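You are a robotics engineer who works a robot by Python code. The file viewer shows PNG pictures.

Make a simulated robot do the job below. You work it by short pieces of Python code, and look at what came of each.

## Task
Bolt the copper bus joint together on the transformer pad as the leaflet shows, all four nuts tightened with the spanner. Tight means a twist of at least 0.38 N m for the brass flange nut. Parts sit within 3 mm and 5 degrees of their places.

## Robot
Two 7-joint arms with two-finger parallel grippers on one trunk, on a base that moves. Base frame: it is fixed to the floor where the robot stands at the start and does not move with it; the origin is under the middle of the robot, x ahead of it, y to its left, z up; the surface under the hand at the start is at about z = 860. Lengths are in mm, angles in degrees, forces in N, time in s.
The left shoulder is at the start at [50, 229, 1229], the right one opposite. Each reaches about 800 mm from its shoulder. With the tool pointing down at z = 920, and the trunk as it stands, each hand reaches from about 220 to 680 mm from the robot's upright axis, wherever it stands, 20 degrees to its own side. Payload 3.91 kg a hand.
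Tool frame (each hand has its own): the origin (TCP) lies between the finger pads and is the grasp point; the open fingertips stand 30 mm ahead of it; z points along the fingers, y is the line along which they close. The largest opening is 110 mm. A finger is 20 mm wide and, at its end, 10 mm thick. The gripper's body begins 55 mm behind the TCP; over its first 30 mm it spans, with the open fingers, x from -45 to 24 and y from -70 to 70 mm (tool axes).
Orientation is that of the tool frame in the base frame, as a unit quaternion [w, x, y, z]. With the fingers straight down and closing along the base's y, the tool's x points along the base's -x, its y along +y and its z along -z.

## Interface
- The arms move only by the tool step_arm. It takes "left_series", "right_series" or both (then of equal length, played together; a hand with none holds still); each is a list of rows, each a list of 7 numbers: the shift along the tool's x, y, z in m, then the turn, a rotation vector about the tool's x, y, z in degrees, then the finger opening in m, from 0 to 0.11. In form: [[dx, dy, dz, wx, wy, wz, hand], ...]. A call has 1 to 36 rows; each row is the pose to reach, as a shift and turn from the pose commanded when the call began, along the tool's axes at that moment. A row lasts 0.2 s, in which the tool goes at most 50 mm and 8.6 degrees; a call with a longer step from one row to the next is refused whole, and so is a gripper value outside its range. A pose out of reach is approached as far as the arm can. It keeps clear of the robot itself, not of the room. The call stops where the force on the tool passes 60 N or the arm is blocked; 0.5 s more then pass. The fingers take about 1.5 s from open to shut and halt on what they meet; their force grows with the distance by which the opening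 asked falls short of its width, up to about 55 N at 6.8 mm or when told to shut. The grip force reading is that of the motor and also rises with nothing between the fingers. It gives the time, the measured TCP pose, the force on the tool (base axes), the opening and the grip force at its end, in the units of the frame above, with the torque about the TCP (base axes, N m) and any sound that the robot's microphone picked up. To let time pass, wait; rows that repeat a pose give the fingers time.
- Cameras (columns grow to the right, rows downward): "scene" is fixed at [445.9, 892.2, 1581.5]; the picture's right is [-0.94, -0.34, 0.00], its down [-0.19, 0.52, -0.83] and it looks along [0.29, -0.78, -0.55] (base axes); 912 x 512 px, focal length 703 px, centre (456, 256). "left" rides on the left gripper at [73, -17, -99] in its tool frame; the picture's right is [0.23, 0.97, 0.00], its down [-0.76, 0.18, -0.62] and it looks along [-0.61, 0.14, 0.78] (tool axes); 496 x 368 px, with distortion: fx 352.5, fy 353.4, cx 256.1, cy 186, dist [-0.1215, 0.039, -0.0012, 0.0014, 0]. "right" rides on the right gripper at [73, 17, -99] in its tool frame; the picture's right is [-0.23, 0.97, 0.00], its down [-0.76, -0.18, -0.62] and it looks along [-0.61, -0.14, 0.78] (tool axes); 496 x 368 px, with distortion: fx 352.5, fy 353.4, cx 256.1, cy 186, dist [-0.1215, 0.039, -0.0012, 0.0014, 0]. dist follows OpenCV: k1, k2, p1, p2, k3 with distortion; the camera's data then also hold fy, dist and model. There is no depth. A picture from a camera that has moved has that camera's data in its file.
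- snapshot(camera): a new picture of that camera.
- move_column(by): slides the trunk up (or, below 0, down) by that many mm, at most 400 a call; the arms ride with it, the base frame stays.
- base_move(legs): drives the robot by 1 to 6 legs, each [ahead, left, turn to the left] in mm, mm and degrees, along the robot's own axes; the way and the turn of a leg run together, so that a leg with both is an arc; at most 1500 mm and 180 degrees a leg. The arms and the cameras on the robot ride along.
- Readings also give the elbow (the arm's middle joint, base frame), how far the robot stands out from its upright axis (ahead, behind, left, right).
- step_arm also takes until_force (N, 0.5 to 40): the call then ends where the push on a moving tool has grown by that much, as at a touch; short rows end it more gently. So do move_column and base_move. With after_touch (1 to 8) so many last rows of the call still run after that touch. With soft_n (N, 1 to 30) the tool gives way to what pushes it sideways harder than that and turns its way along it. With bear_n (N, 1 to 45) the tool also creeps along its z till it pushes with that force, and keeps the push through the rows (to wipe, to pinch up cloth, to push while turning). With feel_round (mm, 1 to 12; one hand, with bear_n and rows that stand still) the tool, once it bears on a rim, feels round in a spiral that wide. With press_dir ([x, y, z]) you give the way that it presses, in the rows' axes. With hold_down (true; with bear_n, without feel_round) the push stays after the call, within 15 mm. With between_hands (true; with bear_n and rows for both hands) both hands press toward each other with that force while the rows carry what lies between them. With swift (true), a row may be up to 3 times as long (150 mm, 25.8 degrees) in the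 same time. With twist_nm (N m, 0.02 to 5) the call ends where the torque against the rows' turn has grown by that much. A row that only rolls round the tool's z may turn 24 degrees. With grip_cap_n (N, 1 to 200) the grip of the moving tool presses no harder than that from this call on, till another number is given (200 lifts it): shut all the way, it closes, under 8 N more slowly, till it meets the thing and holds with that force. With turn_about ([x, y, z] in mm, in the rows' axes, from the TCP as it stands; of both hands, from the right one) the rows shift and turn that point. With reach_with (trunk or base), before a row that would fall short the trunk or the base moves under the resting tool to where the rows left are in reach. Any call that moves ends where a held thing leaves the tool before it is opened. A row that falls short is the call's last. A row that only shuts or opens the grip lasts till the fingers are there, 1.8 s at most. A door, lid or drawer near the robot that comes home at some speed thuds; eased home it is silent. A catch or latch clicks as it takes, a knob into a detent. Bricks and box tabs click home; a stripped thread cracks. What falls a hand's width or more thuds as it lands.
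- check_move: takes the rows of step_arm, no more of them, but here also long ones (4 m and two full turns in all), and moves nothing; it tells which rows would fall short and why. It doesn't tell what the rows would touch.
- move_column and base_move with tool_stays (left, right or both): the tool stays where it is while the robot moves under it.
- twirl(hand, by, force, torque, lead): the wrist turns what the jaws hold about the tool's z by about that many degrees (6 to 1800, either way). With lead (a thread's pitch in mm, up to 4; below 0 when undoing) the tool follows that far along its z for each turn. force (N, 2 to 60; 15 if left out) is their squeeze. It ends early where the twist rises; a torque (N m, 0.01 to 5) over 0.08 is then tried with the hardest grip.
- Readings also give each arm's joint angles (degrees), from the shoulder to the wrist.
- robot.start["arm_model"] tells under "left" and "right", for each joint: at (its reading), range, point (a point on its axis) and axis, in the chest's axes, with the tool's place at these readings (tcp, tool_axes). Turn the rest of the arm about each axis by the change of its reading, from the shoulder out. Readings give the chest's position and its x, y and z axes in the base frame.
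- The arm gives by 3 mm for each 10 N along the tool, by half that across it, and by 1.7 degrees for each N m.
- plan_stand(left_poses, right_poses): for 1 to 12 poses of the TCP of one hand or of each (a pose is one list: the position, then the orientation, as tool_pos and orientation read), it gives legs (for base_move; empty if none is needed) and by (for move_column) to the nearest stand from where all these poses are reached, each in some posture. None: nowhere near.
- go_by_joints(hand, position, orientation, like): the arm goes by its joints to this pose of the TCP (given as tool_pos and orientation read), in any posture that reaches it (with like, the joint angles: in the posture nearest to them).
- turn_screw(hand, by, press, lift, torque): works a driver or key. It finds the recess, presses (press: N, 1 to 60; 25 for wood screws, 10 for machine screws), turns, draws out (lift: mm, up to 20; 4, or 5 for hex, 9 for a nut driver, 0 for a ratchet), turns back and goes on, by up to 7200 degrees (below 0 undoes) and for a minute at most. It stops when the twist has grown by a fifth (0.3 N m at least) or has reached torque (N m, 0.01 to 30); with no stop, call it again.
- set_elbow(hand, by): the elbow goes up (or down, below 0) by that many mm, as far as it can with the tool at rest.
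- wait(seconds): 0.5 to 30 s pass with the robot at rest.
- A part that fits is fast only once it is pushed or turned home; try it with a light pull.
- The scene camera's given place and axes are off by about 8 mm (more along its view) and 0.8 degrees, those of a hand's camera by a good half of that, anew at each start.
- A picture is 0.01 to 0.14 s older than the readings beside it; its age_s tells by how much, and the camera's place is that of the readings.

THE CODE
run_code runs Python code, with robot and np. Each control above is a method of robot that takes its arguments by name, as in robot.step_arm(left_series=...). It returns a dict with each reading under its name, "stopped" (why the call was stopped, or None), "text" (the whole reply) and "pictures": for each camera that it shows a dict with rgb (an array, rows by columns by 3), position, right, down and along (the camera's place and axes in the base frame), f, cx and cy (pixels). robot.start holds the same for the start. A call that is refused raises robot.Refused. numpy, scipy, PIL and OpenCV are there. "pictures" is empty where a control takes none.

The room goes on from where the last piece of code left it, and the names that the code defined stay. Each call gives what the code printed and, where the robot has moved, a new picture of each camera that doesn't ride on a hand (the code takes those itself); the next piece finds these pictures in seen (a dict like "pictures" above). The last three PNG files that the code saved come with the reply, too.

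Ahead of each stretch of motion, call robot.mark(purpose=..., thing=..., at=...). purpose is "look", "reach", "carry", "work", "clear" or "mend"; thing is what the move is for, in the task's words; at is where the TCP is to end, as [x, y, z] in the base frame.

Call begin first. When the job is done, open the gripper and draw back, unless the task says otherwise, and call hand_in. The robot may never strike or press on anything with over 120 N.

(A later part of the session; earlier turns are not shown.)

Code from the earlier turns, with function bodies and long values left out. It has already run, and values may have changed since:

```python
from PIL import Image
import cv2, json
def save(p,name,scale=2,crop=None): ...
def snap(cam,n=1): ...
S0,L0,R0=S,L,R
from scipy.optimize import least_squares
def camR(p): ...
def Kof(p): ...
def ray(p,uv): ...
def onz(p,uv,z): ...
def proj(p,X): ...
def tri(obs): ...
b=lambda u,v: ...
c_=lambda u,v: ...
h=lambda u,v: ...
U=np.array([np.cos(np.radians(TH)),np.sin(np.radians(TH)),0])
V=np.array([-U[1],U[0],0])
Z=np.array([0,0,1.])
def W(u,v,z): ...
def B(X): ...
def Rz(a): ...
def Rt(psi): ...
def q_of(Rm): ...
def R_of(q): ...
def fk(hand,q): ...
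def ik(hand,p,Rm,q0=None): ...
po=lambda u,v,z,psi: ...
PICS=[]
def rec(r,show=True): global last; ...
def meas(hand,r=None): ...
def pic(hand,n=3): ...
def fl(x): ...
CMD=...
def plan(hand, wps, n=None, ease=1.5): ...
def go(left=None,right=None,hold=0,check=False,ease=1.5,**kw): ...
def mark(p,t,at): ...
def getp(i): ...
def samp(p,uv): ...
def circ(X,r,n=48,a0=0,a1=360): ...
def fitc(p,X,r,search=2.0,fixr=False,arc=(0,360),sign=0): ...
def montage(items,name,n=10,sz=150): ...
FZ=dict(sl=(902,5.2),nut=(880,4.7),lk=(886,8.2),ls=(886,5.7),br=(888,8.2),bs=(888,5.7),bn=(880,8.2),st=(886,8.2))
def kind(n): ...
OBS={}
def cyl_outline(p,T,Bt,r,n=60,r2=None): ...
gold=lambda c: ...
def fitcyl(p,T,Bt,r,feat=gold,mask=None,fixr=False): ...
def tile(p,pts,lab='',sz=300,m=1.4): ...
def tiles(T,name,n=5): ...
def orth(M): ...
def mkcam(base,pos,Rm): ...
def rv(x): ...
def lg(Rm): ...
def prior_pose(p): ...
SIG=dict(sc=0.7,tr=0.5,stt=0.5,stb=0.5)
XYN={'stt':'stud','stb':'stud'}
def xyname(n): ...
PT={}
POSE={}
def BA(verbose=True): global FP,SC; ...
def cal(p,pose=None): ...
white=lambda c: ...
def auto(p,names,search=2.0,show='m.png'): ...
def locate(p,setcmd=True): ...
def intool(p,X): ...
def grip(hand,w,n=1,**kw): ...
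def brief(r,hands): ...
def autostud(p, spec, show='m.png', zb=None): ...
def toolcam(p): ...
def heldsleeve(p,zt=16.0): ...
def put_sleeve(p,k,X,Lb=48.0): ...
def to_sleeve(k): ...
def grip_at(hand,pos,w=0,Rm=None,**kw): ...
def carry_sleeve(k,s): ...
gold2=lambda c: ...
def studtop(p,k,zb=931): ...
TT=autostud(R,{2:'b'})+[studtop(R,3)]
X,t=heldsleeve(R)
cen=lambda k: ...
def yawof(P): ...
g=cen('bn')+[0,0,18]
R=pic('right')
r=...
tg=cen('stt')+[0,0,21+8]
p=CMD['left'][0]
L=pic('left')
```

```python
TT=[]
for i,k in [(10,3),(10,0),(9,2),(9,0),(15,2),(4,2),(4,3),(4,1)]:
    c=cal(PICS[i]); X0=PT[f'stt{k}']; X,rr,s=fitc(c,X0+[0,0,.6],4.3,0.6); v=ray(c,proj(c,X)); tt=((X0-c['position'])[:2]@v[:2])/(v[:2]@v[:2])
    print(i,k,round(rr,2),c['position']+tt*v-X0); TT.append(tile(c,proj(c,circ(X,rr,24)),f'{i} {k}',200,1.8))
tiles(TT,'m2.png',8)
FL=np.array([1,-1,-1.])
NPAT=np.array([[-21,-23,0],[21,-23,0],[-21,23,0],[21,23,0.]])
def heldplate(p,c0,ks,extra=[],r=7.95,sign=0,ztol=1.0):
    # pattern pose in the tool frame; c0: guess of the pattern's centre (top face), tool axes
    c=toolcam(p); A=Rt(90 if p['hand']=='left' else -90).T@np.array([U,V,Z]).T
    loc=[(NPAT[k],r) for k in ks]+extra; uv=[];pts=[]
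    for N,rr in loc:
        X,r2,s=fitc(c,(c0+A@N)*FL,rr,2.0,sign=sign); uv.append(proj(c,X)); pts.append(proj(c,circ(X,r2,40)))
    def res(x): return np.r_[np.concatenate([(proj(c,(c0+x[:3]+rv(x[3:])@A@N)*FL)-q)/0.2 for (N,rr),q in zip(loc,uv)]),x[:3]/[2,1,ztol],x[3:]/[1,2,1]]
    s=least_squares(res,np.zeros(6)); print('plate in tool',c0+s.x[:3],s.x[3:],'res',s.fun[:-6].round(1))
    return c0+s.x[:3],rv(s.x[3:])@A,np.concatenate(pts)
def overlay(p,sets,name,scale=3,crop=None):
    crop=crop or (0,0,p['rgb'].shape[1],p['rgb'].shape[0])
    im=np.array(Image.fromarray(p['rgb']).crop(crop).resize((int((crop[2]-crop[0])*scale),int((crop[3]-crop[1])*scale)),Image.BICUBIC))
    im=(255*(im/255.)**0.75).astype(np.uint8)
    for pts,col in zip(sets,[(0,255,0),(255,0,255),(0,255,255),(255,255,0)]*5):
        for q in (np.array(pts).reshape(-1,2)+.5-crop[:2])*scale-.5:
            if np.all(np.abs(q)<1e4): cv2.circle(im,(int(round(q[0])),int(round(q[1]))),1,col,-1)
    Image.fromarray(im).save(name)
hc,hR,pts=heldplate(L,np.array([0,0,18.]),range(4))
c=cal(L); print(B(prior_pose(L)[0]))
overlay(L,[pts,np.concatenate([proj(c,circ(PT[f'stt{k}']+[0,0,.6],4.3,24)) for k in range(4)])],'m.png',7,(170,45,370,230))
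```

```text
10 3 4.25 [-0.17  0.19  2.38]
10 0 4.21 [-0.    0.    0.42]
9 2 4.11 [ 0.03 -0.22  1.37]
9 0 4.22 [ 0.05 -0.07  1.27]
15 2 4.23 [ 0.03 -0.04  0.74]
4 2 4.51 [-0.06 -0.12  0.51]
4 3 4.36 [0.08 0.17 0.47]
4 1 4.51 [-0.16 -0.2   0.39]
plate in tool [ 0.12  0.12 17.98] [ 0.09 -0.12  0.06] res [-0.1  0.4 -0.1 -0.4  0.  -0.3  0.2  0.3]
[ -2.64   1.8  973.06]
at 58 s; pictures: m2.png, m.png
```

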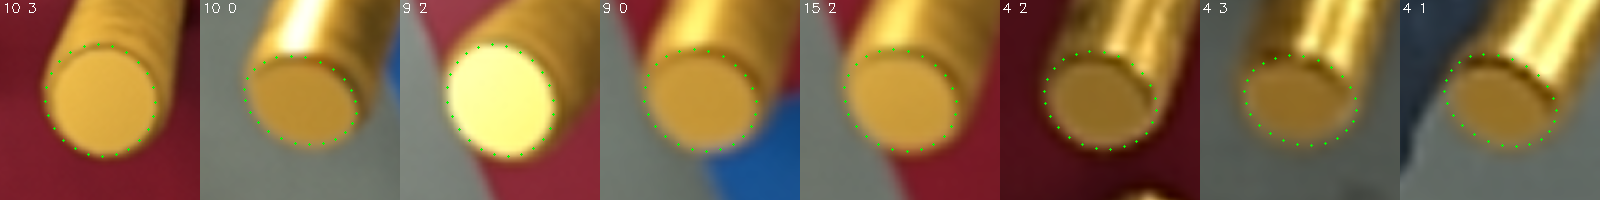

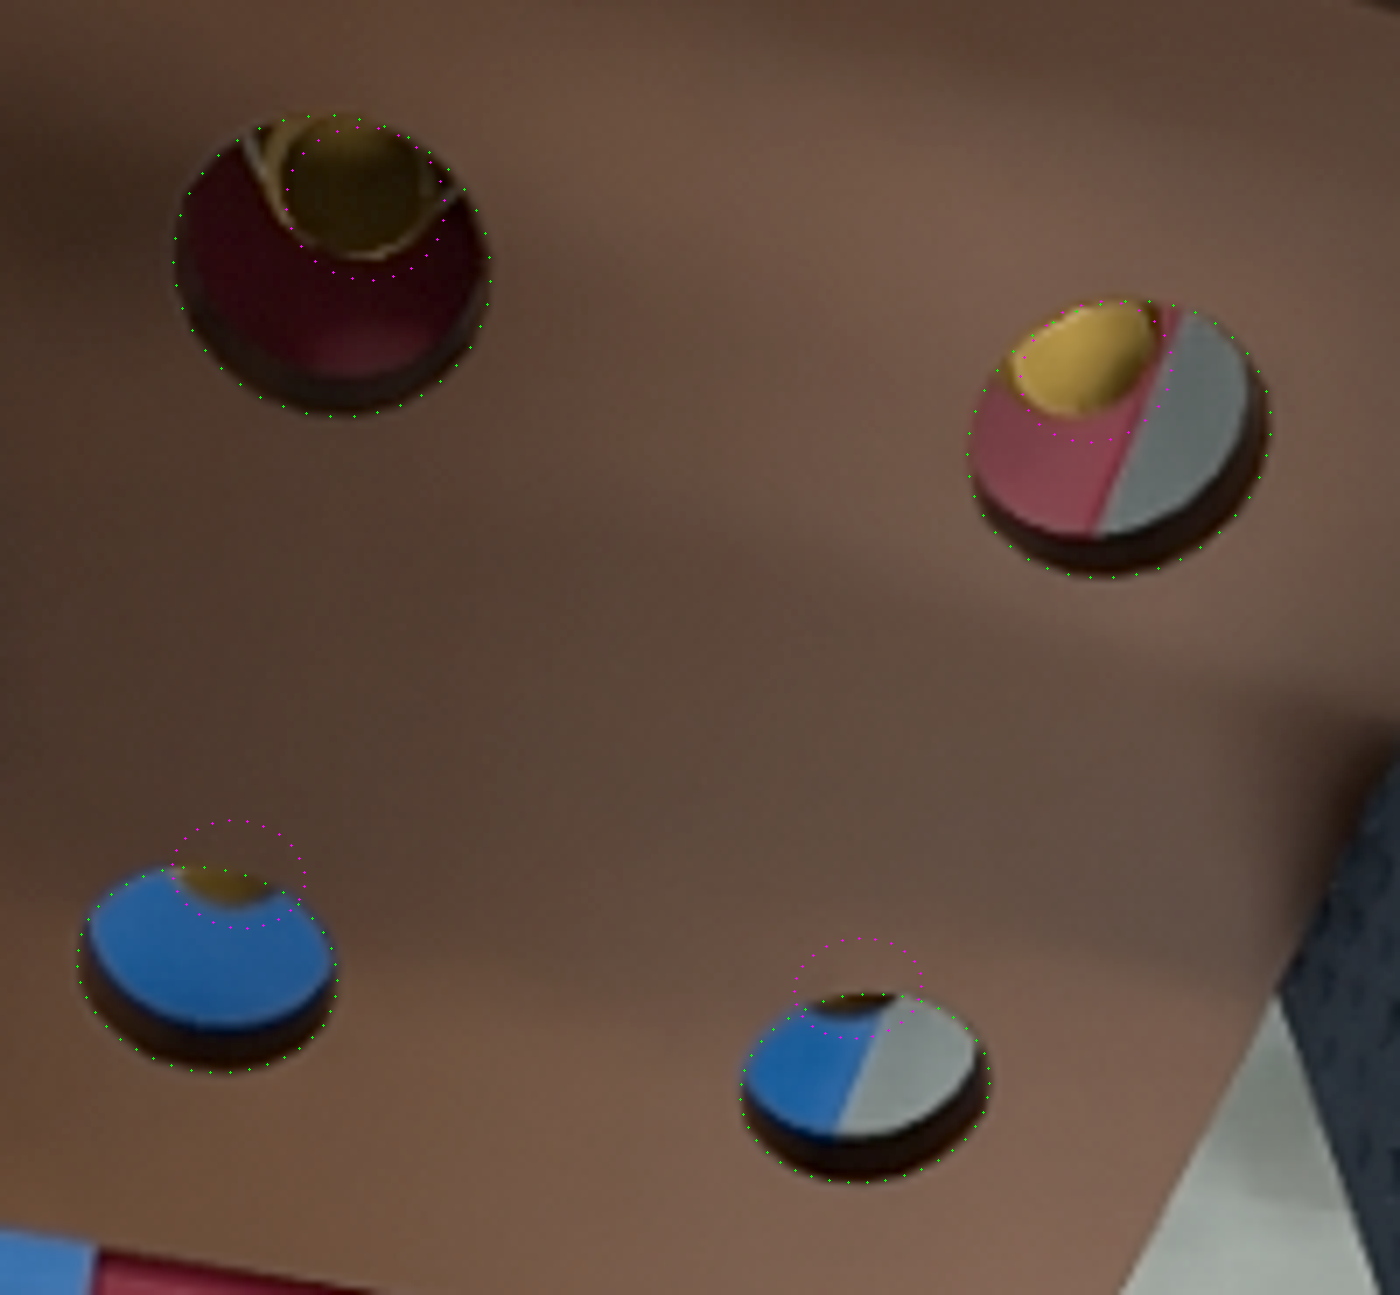

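```python
XYN['stf']='stud'; FZ['stf']=(944,4.15); SIG['stf']=0.4
for k in range(4): PT[f'stf{k}']=PT[f'stt{k}']+[0,0,.75]
OBS[L['id'],'stf1']=np.array([219.9,70.6]); OBS[L['id'],'stf0']=np.array([324.5,94.1])
locate(L)
def plate_target(p,hc,hR,ztop):
    # commanded pose that brings the held pattern's centre onto the studs' axis, top face at ztop
    hd=p['hand']; tp,tR=POSE[p['id']]
    P=[tp+tR@(hc+hR@N) for N in NPAT]; dy=yawof([PT[f'stt{i}'] for i in range(4)])-yawof(P)
    tg=cen('stt').copy(); tg[2]=ztop
    print('offset uv',(B(tg)-B(tp+tR@hc))[:2],'yaw',dy,'tilt',np.degrees((tR@hR@Z)@np.array([U,V]).T))
    return CMD[hd][0]+(tg-Rz(dy)@tR@hc-tp),Rz(dy)@CMD[hd][1]
tg,Rm=plate_target(L,hc,hR,939)
mark('carry','insulating plate',tg)
go(left=[(tg+[0,0,11],Rm,0,5),(tg,Rm,0,5)],ease=1,until_force=7)
L=pic('left')
def faces(p,ks,search=1.2):
    c=cal(p,(p['cp'],prior_pose(p)[1])); pts=[]
    for k in ks:
        X,rr,s=fitc(c,PT[f'stf{k}'],4.15,search,fixr=True); OBS[p['id'],f'stf{k}']=proj(c,X); pts.append(proj(c,circ(X,rr,24)))
    return np.concatenate(pts)
f=faces(L,range(4)); locate(L); hc,hR,pts=heldplate(L,hc,range(4)); tg,Rm=plate_target(L,hc,hR,939)
overlay(L,[pts,f],'m.png',6,(170,45,370,230))
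```

```text
located [ -3.53   2.77 973.72] vs cmd [0.17 0.55 1.4 ] [-0.04  0.24  0.29] res [-0.  -0.5  0.3  1.1 -1.   2.   1.1  0.1  0.2 -0.3]
offset uv [ 0.02 -0.39] yaw -0.26769814396272623 tilt [ 0.13 -0.01]
t59.1 left B[ -4.65   2.11 955.6 ] d[-1.15 -0.27 -1.38] dR[-0.14  0.18  0.11] F[0.6, -0.2, -0.8] T[0.03, 0.01, -0.03] w86.9 g32.6 q[91, 26, -88, 104, -89, 92, -12] ch1129.8
located [ -4.66   1.87 955.81] vs cmd [-1.16 -0.52 -1.16] [-0.16  0.15  0.08] res [ 1.6  0.5 -1.1  1.2 -0.  -0.6 -0.1 -1.  -0.3  1.3  0.7 -0.4  0.1  0. ]
plate in tool [ 0.21  0.1  17.89] [ 0.51 -0.39  0.14] res [-0.2  0.6 -0.1 -0.6  0.1 -0.3  0.2  0.3]
offset uv [1.1  0.64] yaw 0.2922236655485009 tilt [-0.41 -0.19]
at 59 s; pictures: scene, m.png
```

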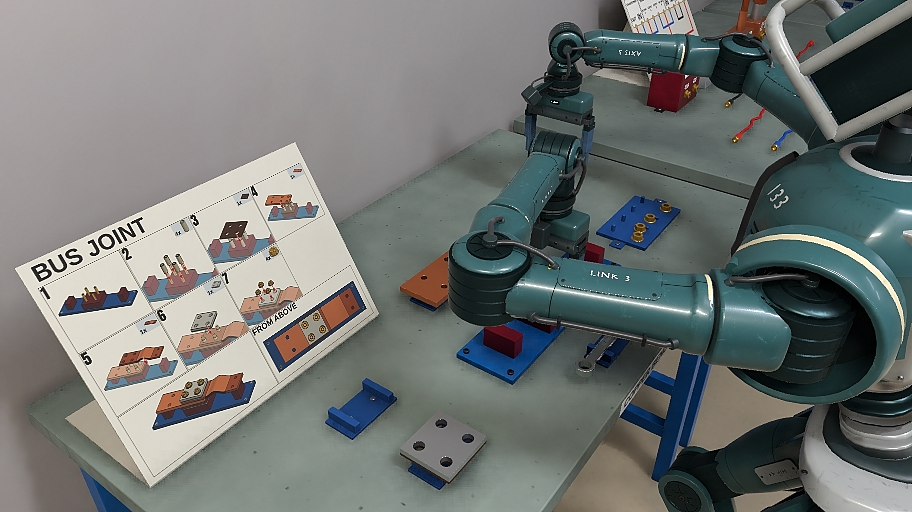

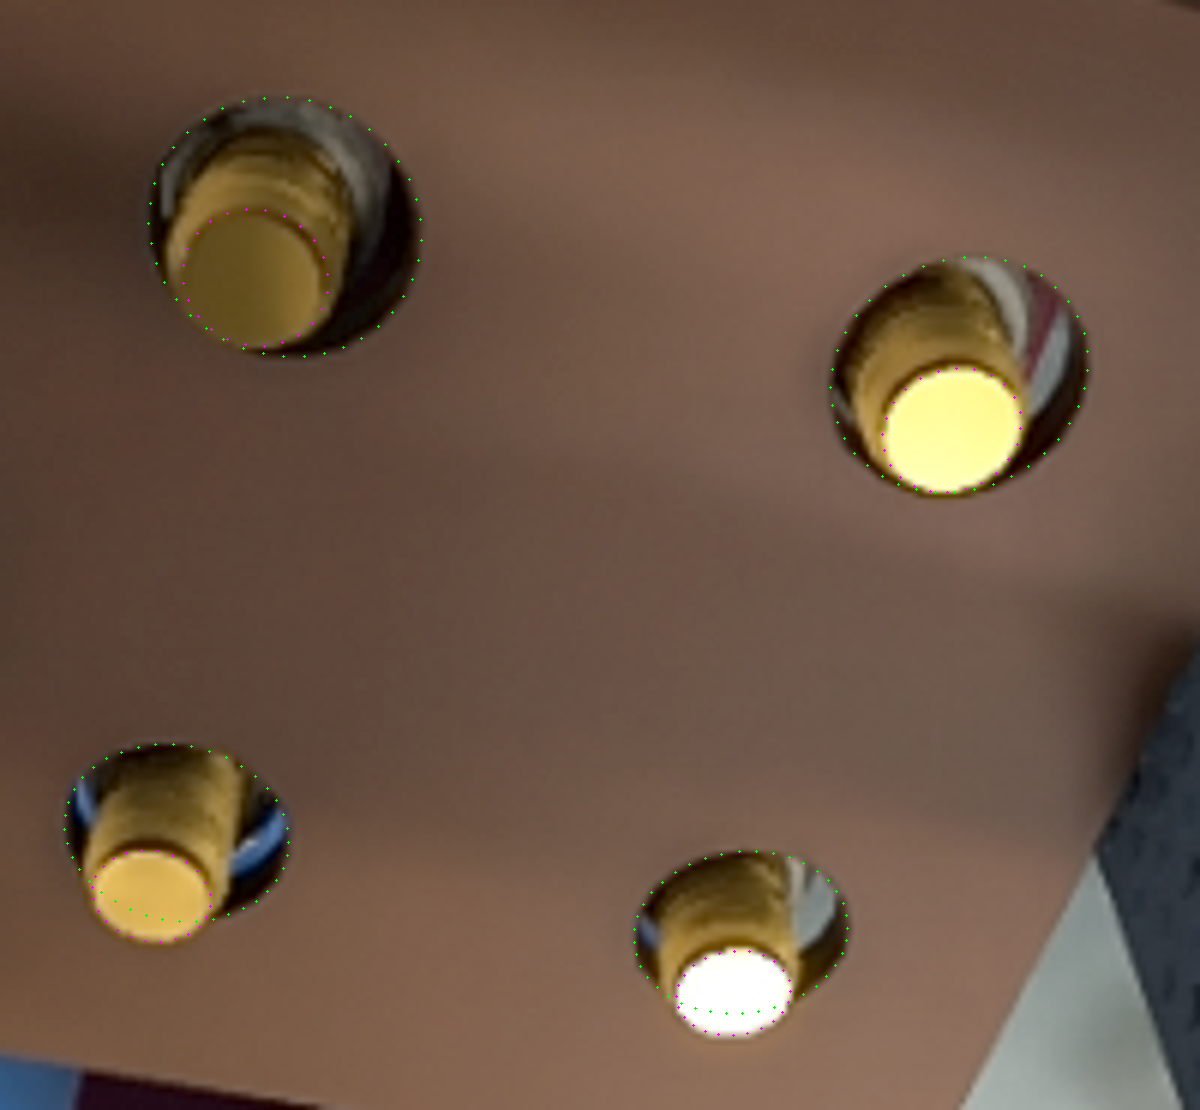

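```python
BA(False); locate(L)
hc=np.array([0.15,0.11,17.95]); hR=Rt(90).T@np.array([U,V,Z]).T
tg,Rm=plate_target(L,hc,hR,902); z=lambda a:tg+[0,0,a-902]
mark('carry','insulating plate',tg)
r=go(left=[(z(936.5),Rm,0,2),(z(930),Rm,0,2),(z(905),Rm,0,5),(tg,Rm,0,2)],ease=1,until_force=7)
L=pic('left'); save(L,'l.png')
```

```text
located [ -4.44   1.36 955.28] vs cmd [-0.94 -1.03 -1.7 ] [-0.15  0.15  0.09] res [ 0.9  0.1 -0.7  1.1 -0.1 -0.5  0.1 -0.8 -0.2  0.3 -0.2 -0.3  0.1  0.1]
offset uv [1.02 0.89] yaw 0.1677335258276546 tilt [0.1  0.19]
t61.8 left B[ -3.7   2.8 922.8] d[-0.27  0.55  2.85] dR[ 0.05  0.32 -0.22] F[-0.6, -0.5, 0.6] T[0.03, -0.01, 0.01] w86.9 g32.3 q[87, 26, -90, 104, -92, 89, -12] ch1129.8
at 62 s; pictures: scene, l.png
```

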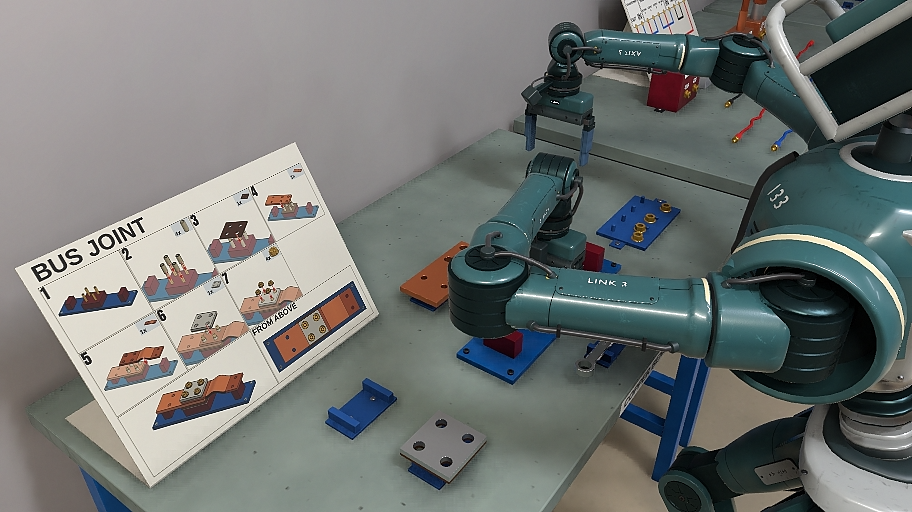

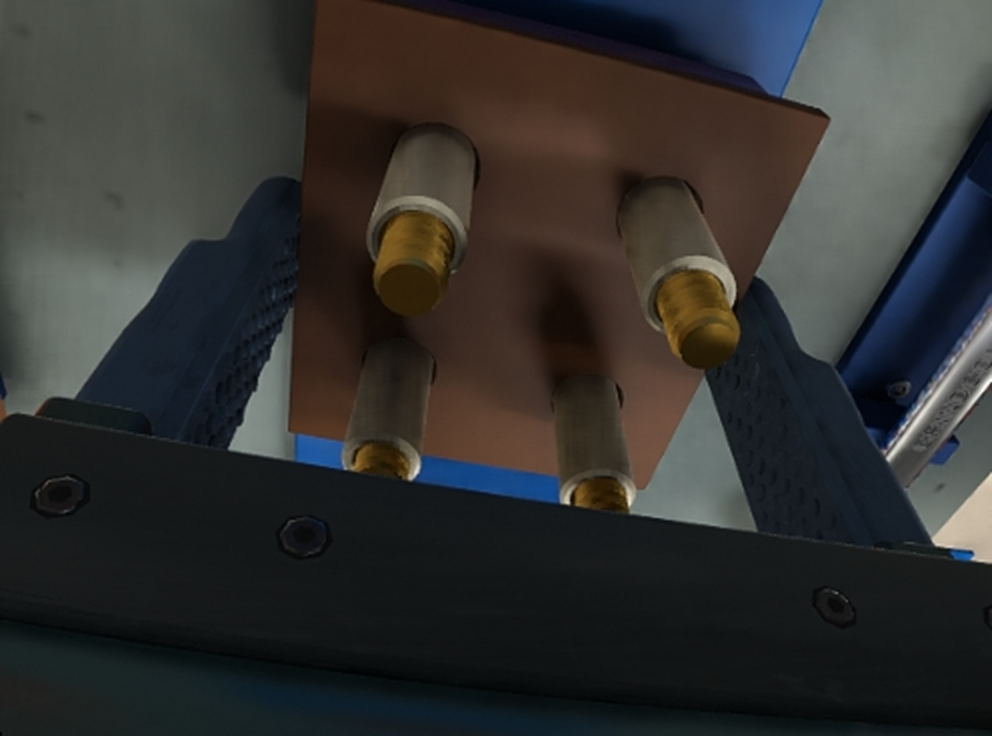

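```python
f=faces(L,[0,1]); locate(L)
c2=cal(PICS[2]); c4=cal(PICS[4]); c5=cal(PICS[5]); cS=cal(S0)
print('bar',B(onz(c2,[h(230,320),h(485,365),h(466,444),h(232,404)],PT['br0'][2])))
def box(u0,u1,v0,v1,z,n=40):
    C=[(u0,v0),(u1,v0),(u1,v1),(u0,v1),(u0,v0)]
    return np.array([W(*(np.array(a)+(np.array(b_)-a)*t),z) for a,b_ in zip(C,C[1:]) for t in np.linspace(0,1,n,endpoint=False)])
def ortho(p,O,ex,ey,x0,x1,y0,y1,k=6,grid=10,gam=0.8):
    xs=np.arange(x0,x1,1/k); ys=np.arange(y1,y0,-1/k); X=np.array(O)+xs[None,:,None]*ex+ys[:,None,None]*ey
    uv=proj(p,X).astype(np.float32); im=cv2.remap(p['rgb'],uv[...,0],uv[...,1],cv2.INTER_CUBIC); im=(255*(im/255.)**gam).astype(np.uint8)
    if grid:
        for x in np.arange(np.ceil(x0/grid)*grid,x1,grid):
            cv2.putText(im,f'{x:.0f}',(int((x-x0)*k)-8,10),0,0.35,(255,255,0),1)
            for y in np.arange(np.ceil(y0/grid)*grid,y1,grid): cv2.circle(im,(int(round((x-x0)*k)),int(round((y1-y)*k))),1,(0,255,0),-1)
        for y in np.arange(np.ceil(y0/grid)*grid,y1,grid): cv2.putText(im,f'{y:.0f}',(0,int((y1-y)*k)+4),0,0.35,(255,255,0),1)
    return im
ims=[ortho(c4,W(128.5,0,0),-V,Z,-130,120,860,905),ortho(cal(PICS[1]),W(127.5,0,0),-V,Z,120,370,860,915),ortho(c5,W(127.5,0,0),-V,Z,120,370,860,915),ortho(cS,W(0,372,0),-U,Z,-70,180,860,905),ortho(cS,W(-35,0,0),-V,Z,-50,200,860,925)]
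Image.fromarray(np.vstack(ims)).save('m.png')
for k in('stt','br','lk','st'): print(k,B(cen(k)),yawof([PT[f'{k}{i}'] for i in range(4)]))
print(PT['stb0'],PT['stf0'])
```

```text
located [ -3.07   1.54 921.68] vs cmd [ 0.36 -0.71  1.73] [ 0.    0.34 -0.25] res [-0.4  1.7  0.4 -2.1 -0.3 -1.  -0.9  0.2  0.4 -0.7]
bar [[127.19 -68.62 887.98]
 [126.34 104.89 887.98]
 [203.1  106.01 887.98]
 [202.83 -68.74 887.98]]
stt [ -3.57   2.04 942.93] -0.30991159199832
br [166.46 -29.05 887.98] -0.45580087095661825
lk [ 165.45 -178.82  886.24] -0.0885613885513809
st [-51.49 332.19 889.85] -0.19094502954275014
[596.57 -30.28 899.21] [596.57 -30.28 943.1 ]
at 62 s; pictures: m.png
```

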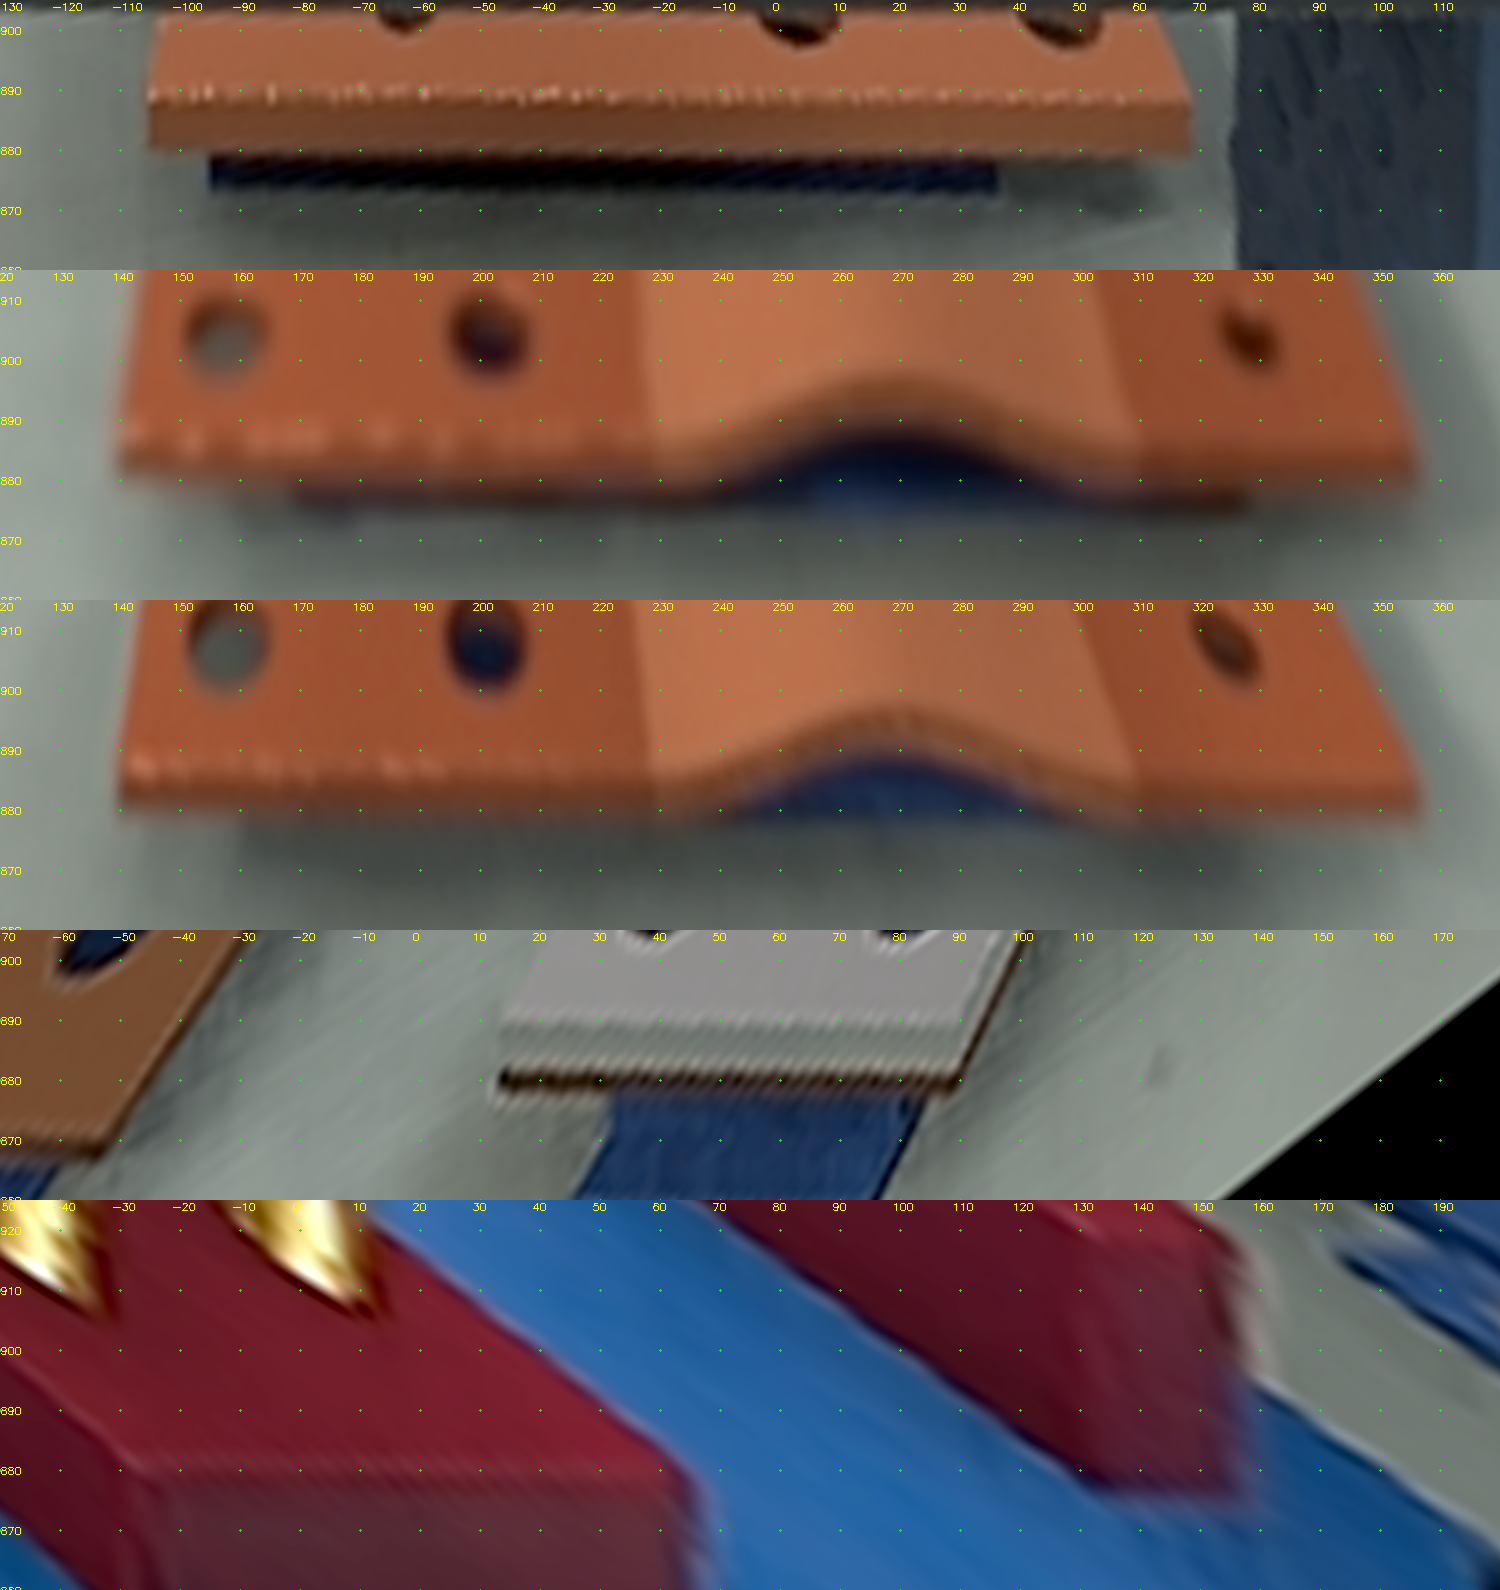

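```python
for k in (0,1): OBS.pop((L['id'],f'stf{k}'))
for k in range(4): PT[f'stf{k}']=PT[f'stt{k}']+[0,0,.6]
p=CMD['left'][0].copy()
mark('clear','insulating plate',p+[0,0,65])
grip_at('left',p-[0,0,1],102)
g=W(166.8,21,910.3)
mark('reach','flat copper bar',g)
go(left=[(p+[0,0,72],None,102,35),(W(120,15,990),None,102),(g+[0,0,40],Rt(90-0.45),102),(g+[0,0,5],None,102,20),(g,None,102,5)])
L=pic('left'); save(L,'l.png')
auto(L,['br2','br3'],2.5,'m2.png'); locate(L); print(intool(L,cen('br')))
```

```text
t62.5 left B[ -2.73   1.93 920.4 ] d[ 0.34  0.39 -0.28] dR[ 0.05  0.32 -0.22] F[0.0, -0.3, 0.3] T[0.01, 0.05, 0.01] w101.9 g0.1 q[87, 26, -90, 104, -93, 89, -12] ch1129.8
t65.0 left B[166.18  23.85 909.6 ] d[-0.62  2.85 -0.7 ] dR[ 0.02  0.16 -0.17] F[0.2, -1.0, 1.6] T[-0.02, 0.0, 0.02] w101.9 g0.0 q[86, 11, -89, 55, -92, 88, -47] ch1129.8
located [166.5   22.37 909.74] vs cmd [-0.3   1.37 -0.56] [ 0.04  0.2  -0.11] res [ 0.3 -0.1 -0.3 -0.   0.2 -1.6  0.1 -0.1 -0.   0.1]
[51.41 -0.55 21.79]
at 65 s; pictures: scene, l.png, m2.png
```

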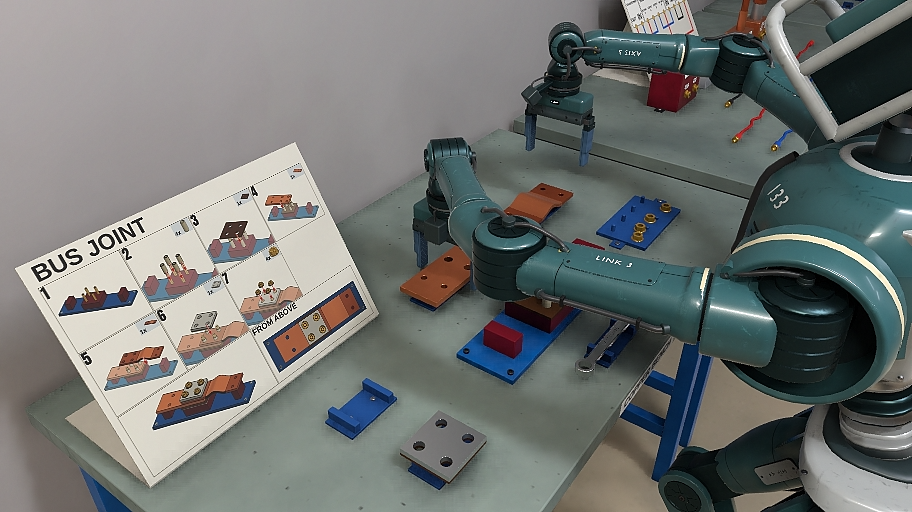

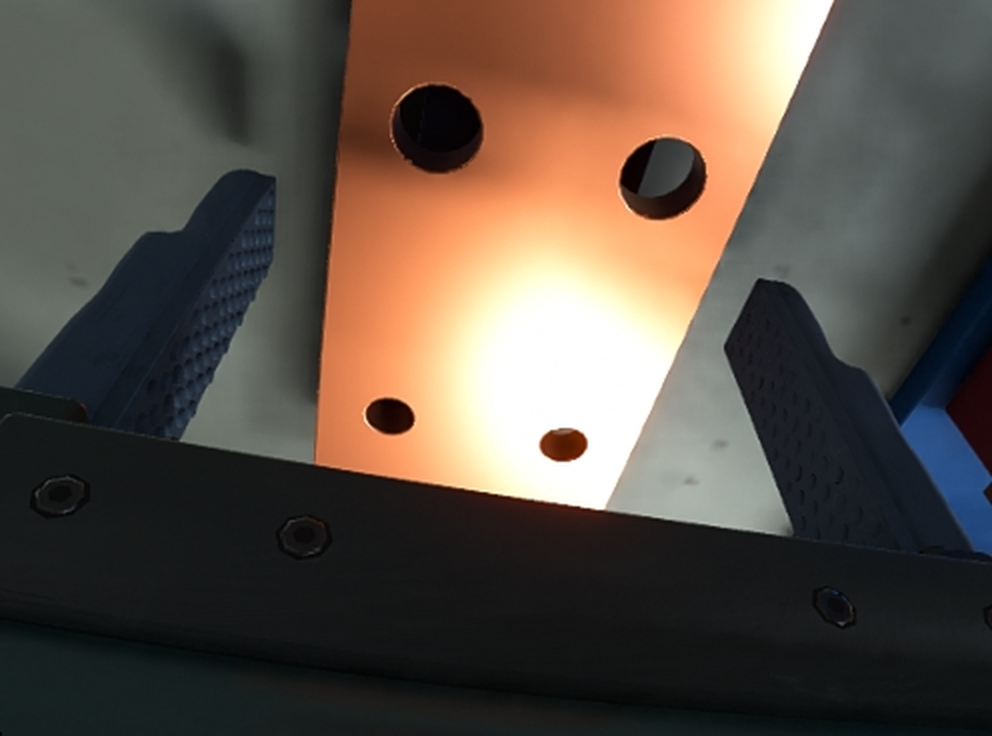

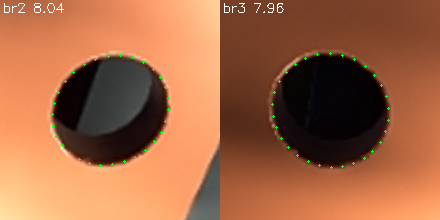

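```python
auto(L,['bs0','bs1'],1.5,None); locate(L); LB=L
BS=[(Rz(0.456)@(B(PT[n])-B(cen('br')))*[1,1,0],5.4) for n in('bs0','bs1')]; print(BS)
r=grip_at('left',W(166.9,21,910.3),0,grip_cap_n=200)
if r['left_finger_force']<35: r=grip('left',0)
assert 70<r['left_width']<80
cs=B(cen('stt')); tg=W(cs[0]+0.3,cs[1]+50,984); p=CMD['left'][0]
mark('carry','flat copper bar',tg)
go(left=[(p+[0,0,35],None,0,18),(W(100,35,990),None,0,30),(tg+[0,0,10],Rt(90-0.3),0,30),(tg,None,0,6)])
L=pic('left'); save(L,'l.png')
```

```text
located [166.54  22.33 909.86] vs cmd [-0.26  1.33 -0.44] [ 0.03  0.18 -0.13] res [ 0.4 -0.1  0.2  0.2  0.5 -1.1 -1.5  0.7  0.2 -1.7  0.3 -0.2 -0.3 -0.1]
[(array([-21.25,  91.84,   0.  ]), 5.4), (array([20.96, 92.26,  0.  ]), 5.4)]
t66.1 left B[165.83  22.92 908.9 ] d[-1.07  1.92 -1.4 ] dR[ 0.02  0.16 -0.17] F[-0.3, 1.3, 1.3] T[-0.16, -0.19, 0.03] w75.5 g54.6 q[86, 11, -89, 55, -93, 88, -47] ch1129.8
t68.8 left B[ -2.41  52.22 983.3 ] d[ 0.86  0.18 -0.7 ] dR[ 0.02  0.16 -0.32] F[0.5, -0.8, -11.0] T[-0.02, 0.01, -0.02] w75.7 g55.1 q[93, 35, -86, 108, -86, 95, -16] ch1132.1
at 69 s; pictures: scene, l.png
```

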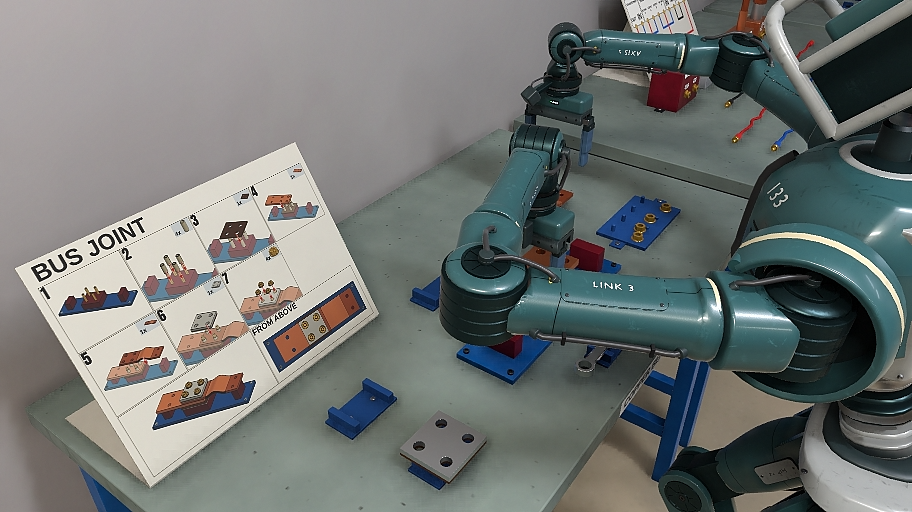

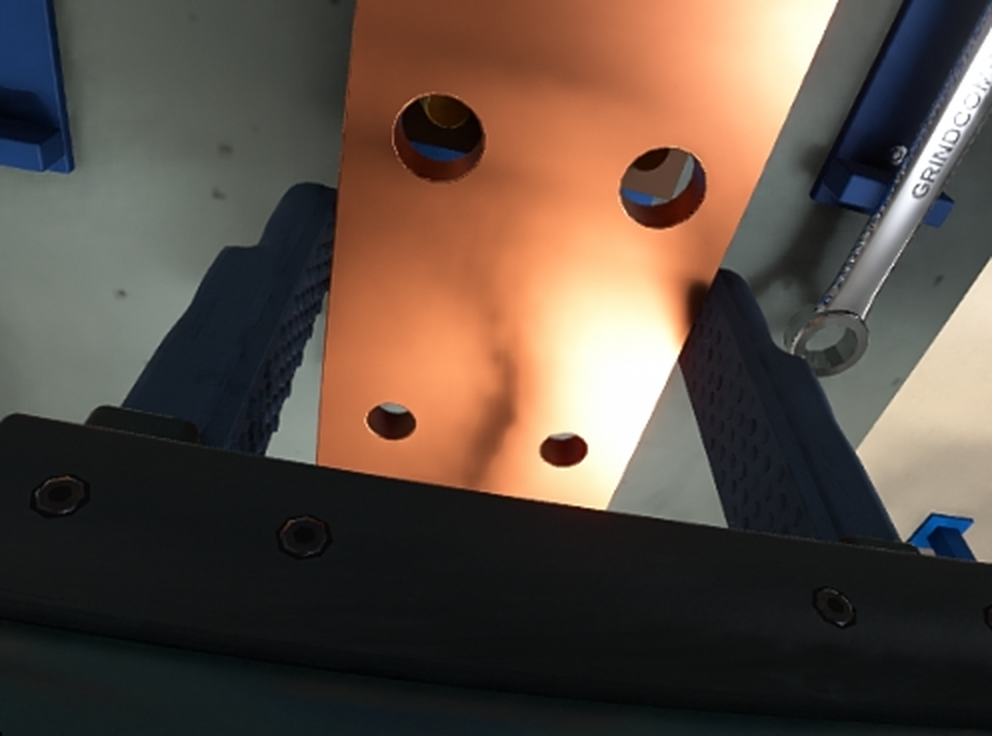

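```python
hc,hR,pts=heldplate(L,np.array([50,0,22.]),[2,3],BS,sign=1)
c=cal(L); print(B(prior_pose(L)[0]))
overlay(L,[pts,np.concatenate([proj(c,circ(PT[f'stf{k}'],4.3,24)) for k in (2,3)])],'m.png',7,(170,30,370,245))
save(L,'l.png',14,(380,135,450,200)); LSP=L
```

```text
plate in tool [49.83  0.01 21.83] [-0.24 -0.05 -0.16] res [-0.9  1.3  0.3 -1.   1.7 -0.9 -1.1  0.6]
[ -2.59  51.32 983.01]
at 69 s; pictures: m.png, l.png
```

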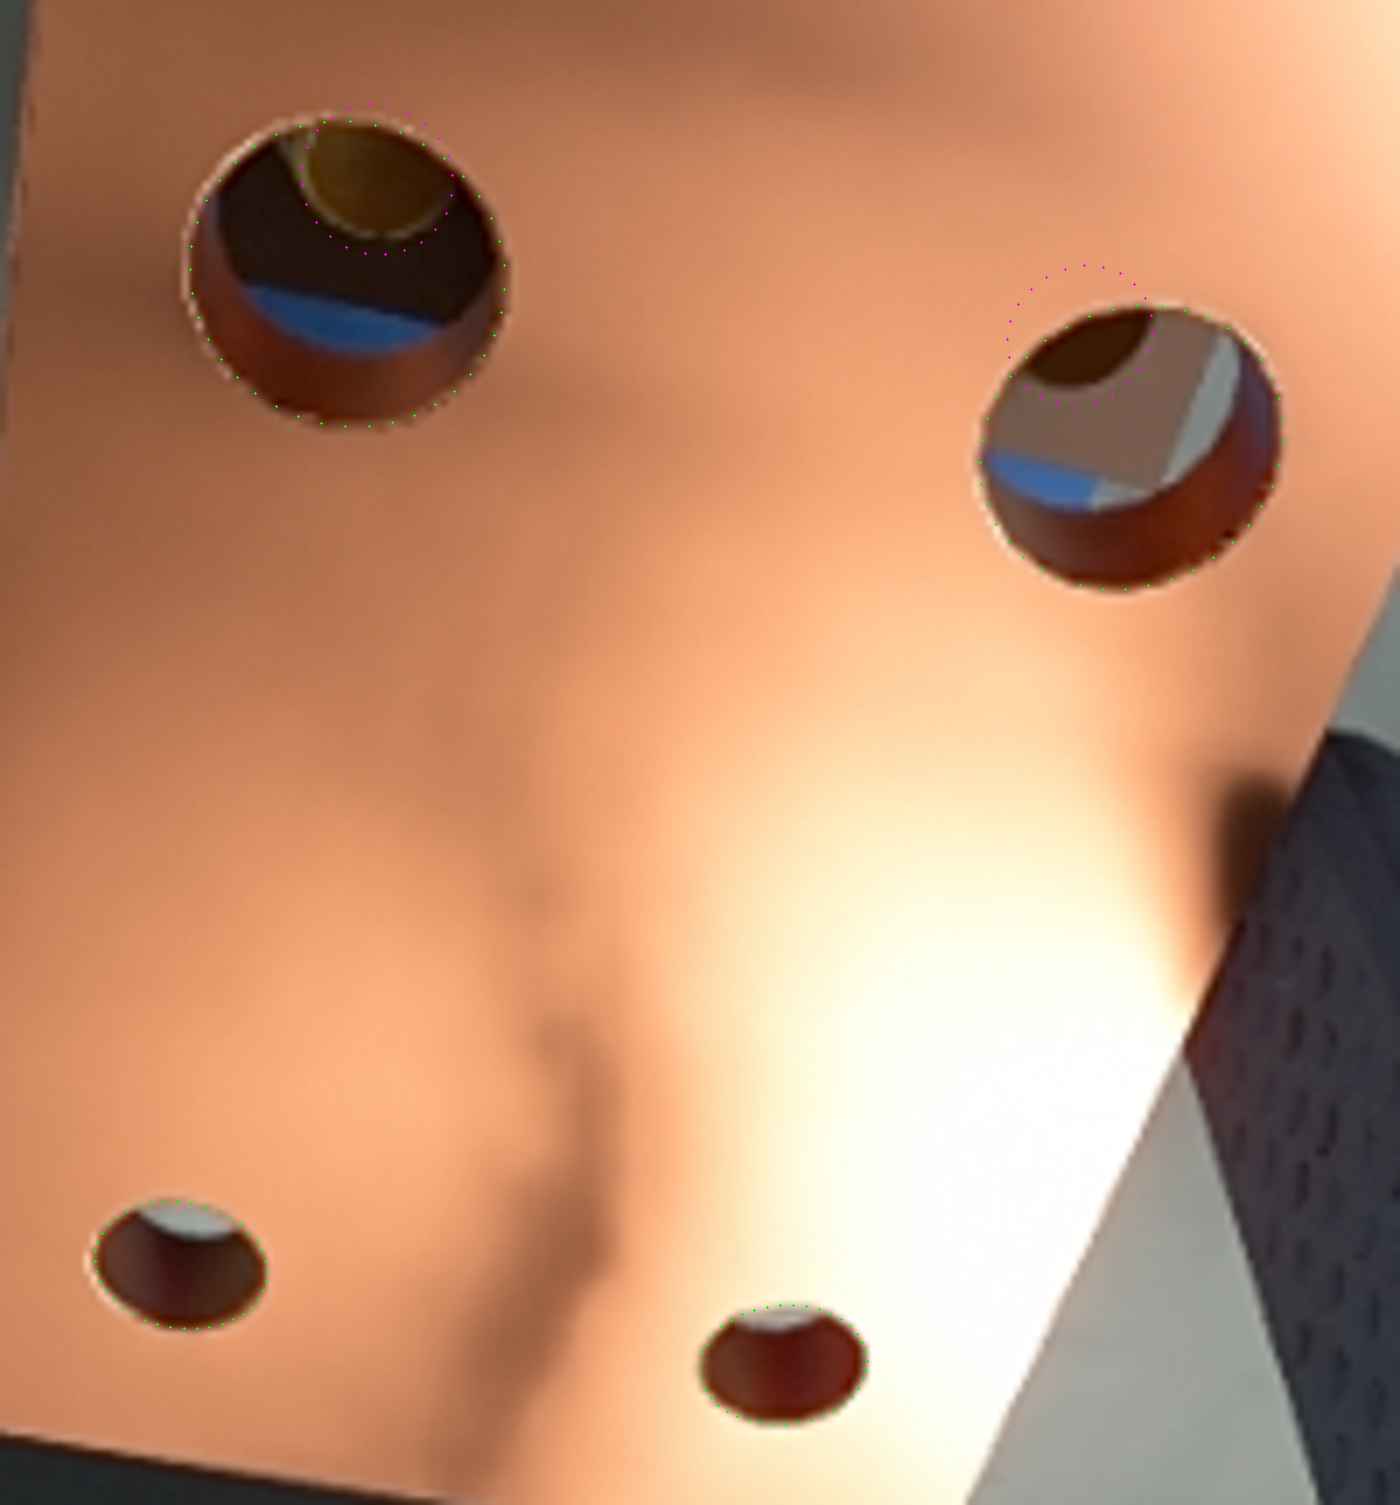

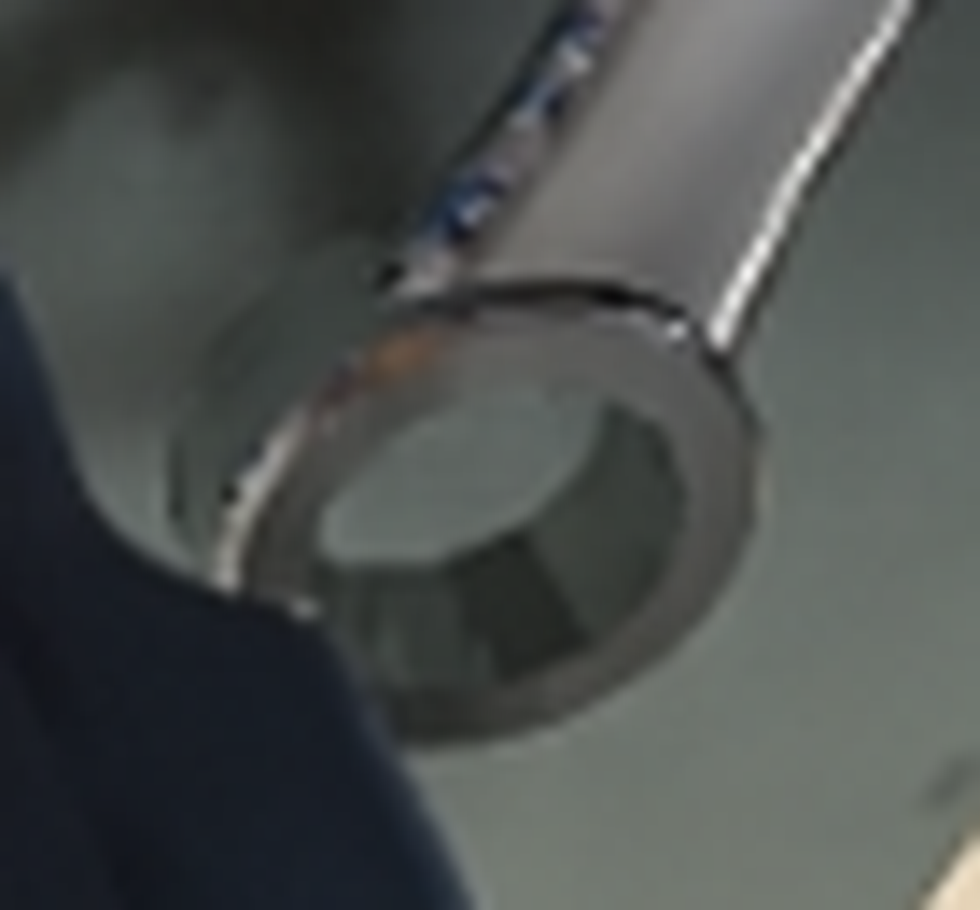

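```python
for k,d in ((3,16),(2,18)): OBS[L['id'],f'stf{k}']=proj(c,PT[f'stf{k}'])-[0,d/7]
locate(L)
tg,Rm=plate_target(L,hc,hR,945)
mark('carry','flat copper bar',tg)
go(left=[(tg+[0,0,11],Rm,0,5),(tg,Rm,0,4)],ease=1,until_force=7)
for k in (2,3): OBS.pop((L['id'],f'stf{k}'))
L=pic('left')
f=faces(L,[2,3]); locate(L); tg,Rm=plate_target(L,hc,hR,945)
overlay(L,[pts,f],'m.png',7,(170,30,370,130))
```

```text
located [ -2.77  52.13 983.41] vs cmd [ 0.5   0.09 -0.59] [ 0.03  0.23 -0.27] res [-0.1 -0.3  0.1  0.7  0.1  1.4  0.7  0.1  0.1 -0.2]
offset uv [-0.21 -0.26] yaw 0.09850058311261362 tilt [ 0.46 -0.02]
t70.2 left B[ -4.25  51.38 966.3 ] d[-1.19 -0.49 -0.5 ] dR[-0.05  0.25  0.31] F[-0.7, 0.5, -10.8] T[0.02, 0.0, 0.0] w75.7 g54.8 q[91, 35, -87, 109, -88, 93, -16] ch1132.1
located [ -3.92  50.93 966.25] vs cmd [-0.85 -0.95 -0.55] [-0.04  0.25  0.26] res [-0.4 -0.2  0.2  0.2  1.2  0.1 -0.4  0.  -0.1  0.1]
offset uv [0.39 0.98] yaw -0.5307737462214568 tilt [0.47 0.06]
at 70 s; pictures: scene, m.png
```

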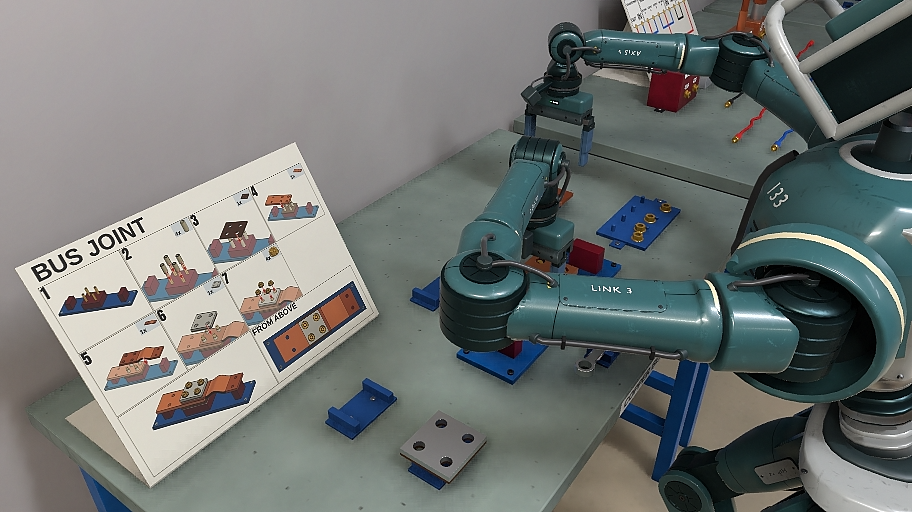

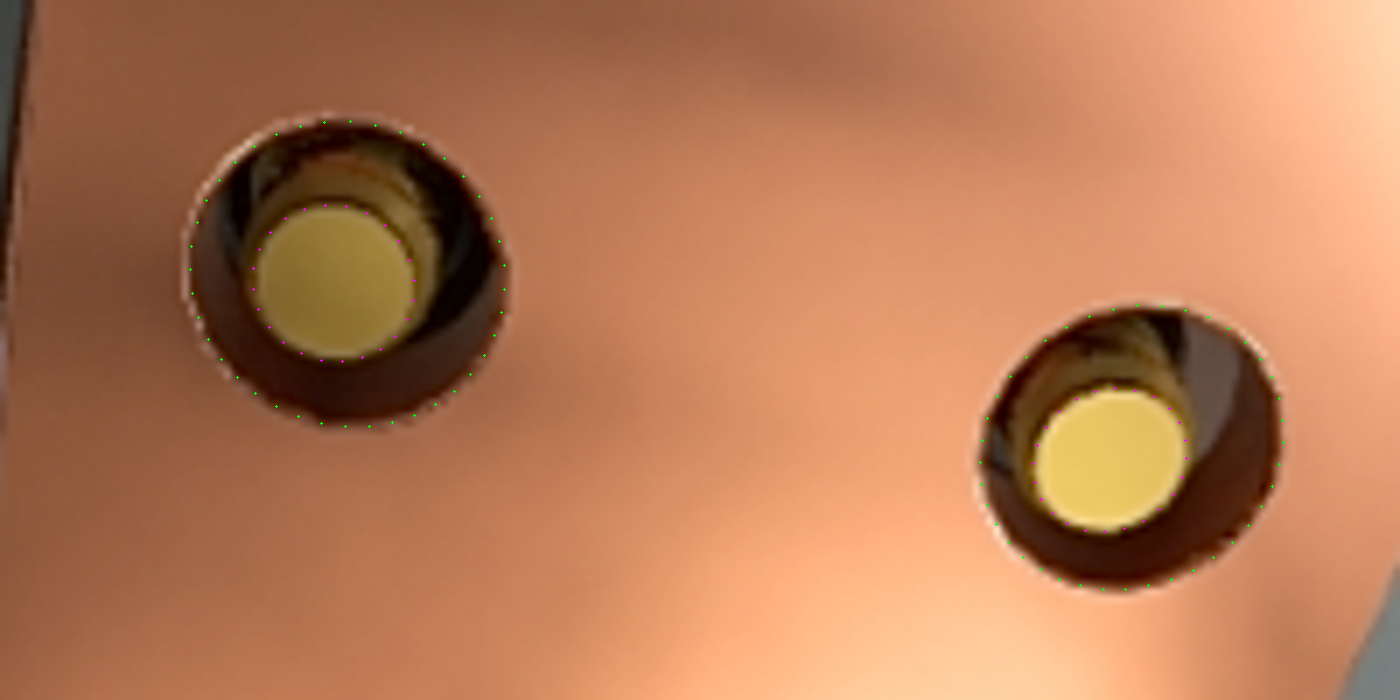

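```python
tg,Rm=plate_target(L,hc,hR,911); Rm=Rz(0.25)@Rm; z=lambda a:tg+[0,0,a-911]
mark('carry','flat copper bar',tg)
r=go(left=[(z(943),Rm,0,2),(z(936),Rm,0,2),(z(915),Rm,0,5),(tg,Rm,0,2)],ease=1,until_force=9)
L=pic('left'); save(L,'l.png')
```

```text
offset uv [0.39 0.98] yaw -0.5307737462214568 tilt [0.47 0.06]
t72.8 left B[ -1.97  53.59 934.1 ] d[1.1  1.68 1.36] dR[-0.14  0.18  0.02] F[-1.6, 0.9, -6.3] T[-0.01, -0.09, 0.0] w75.7 g54.9 q[88, 35, -89, 108, -91, 90, -17] ch1132.2
at 73 s; pictures: scene, l.png
```

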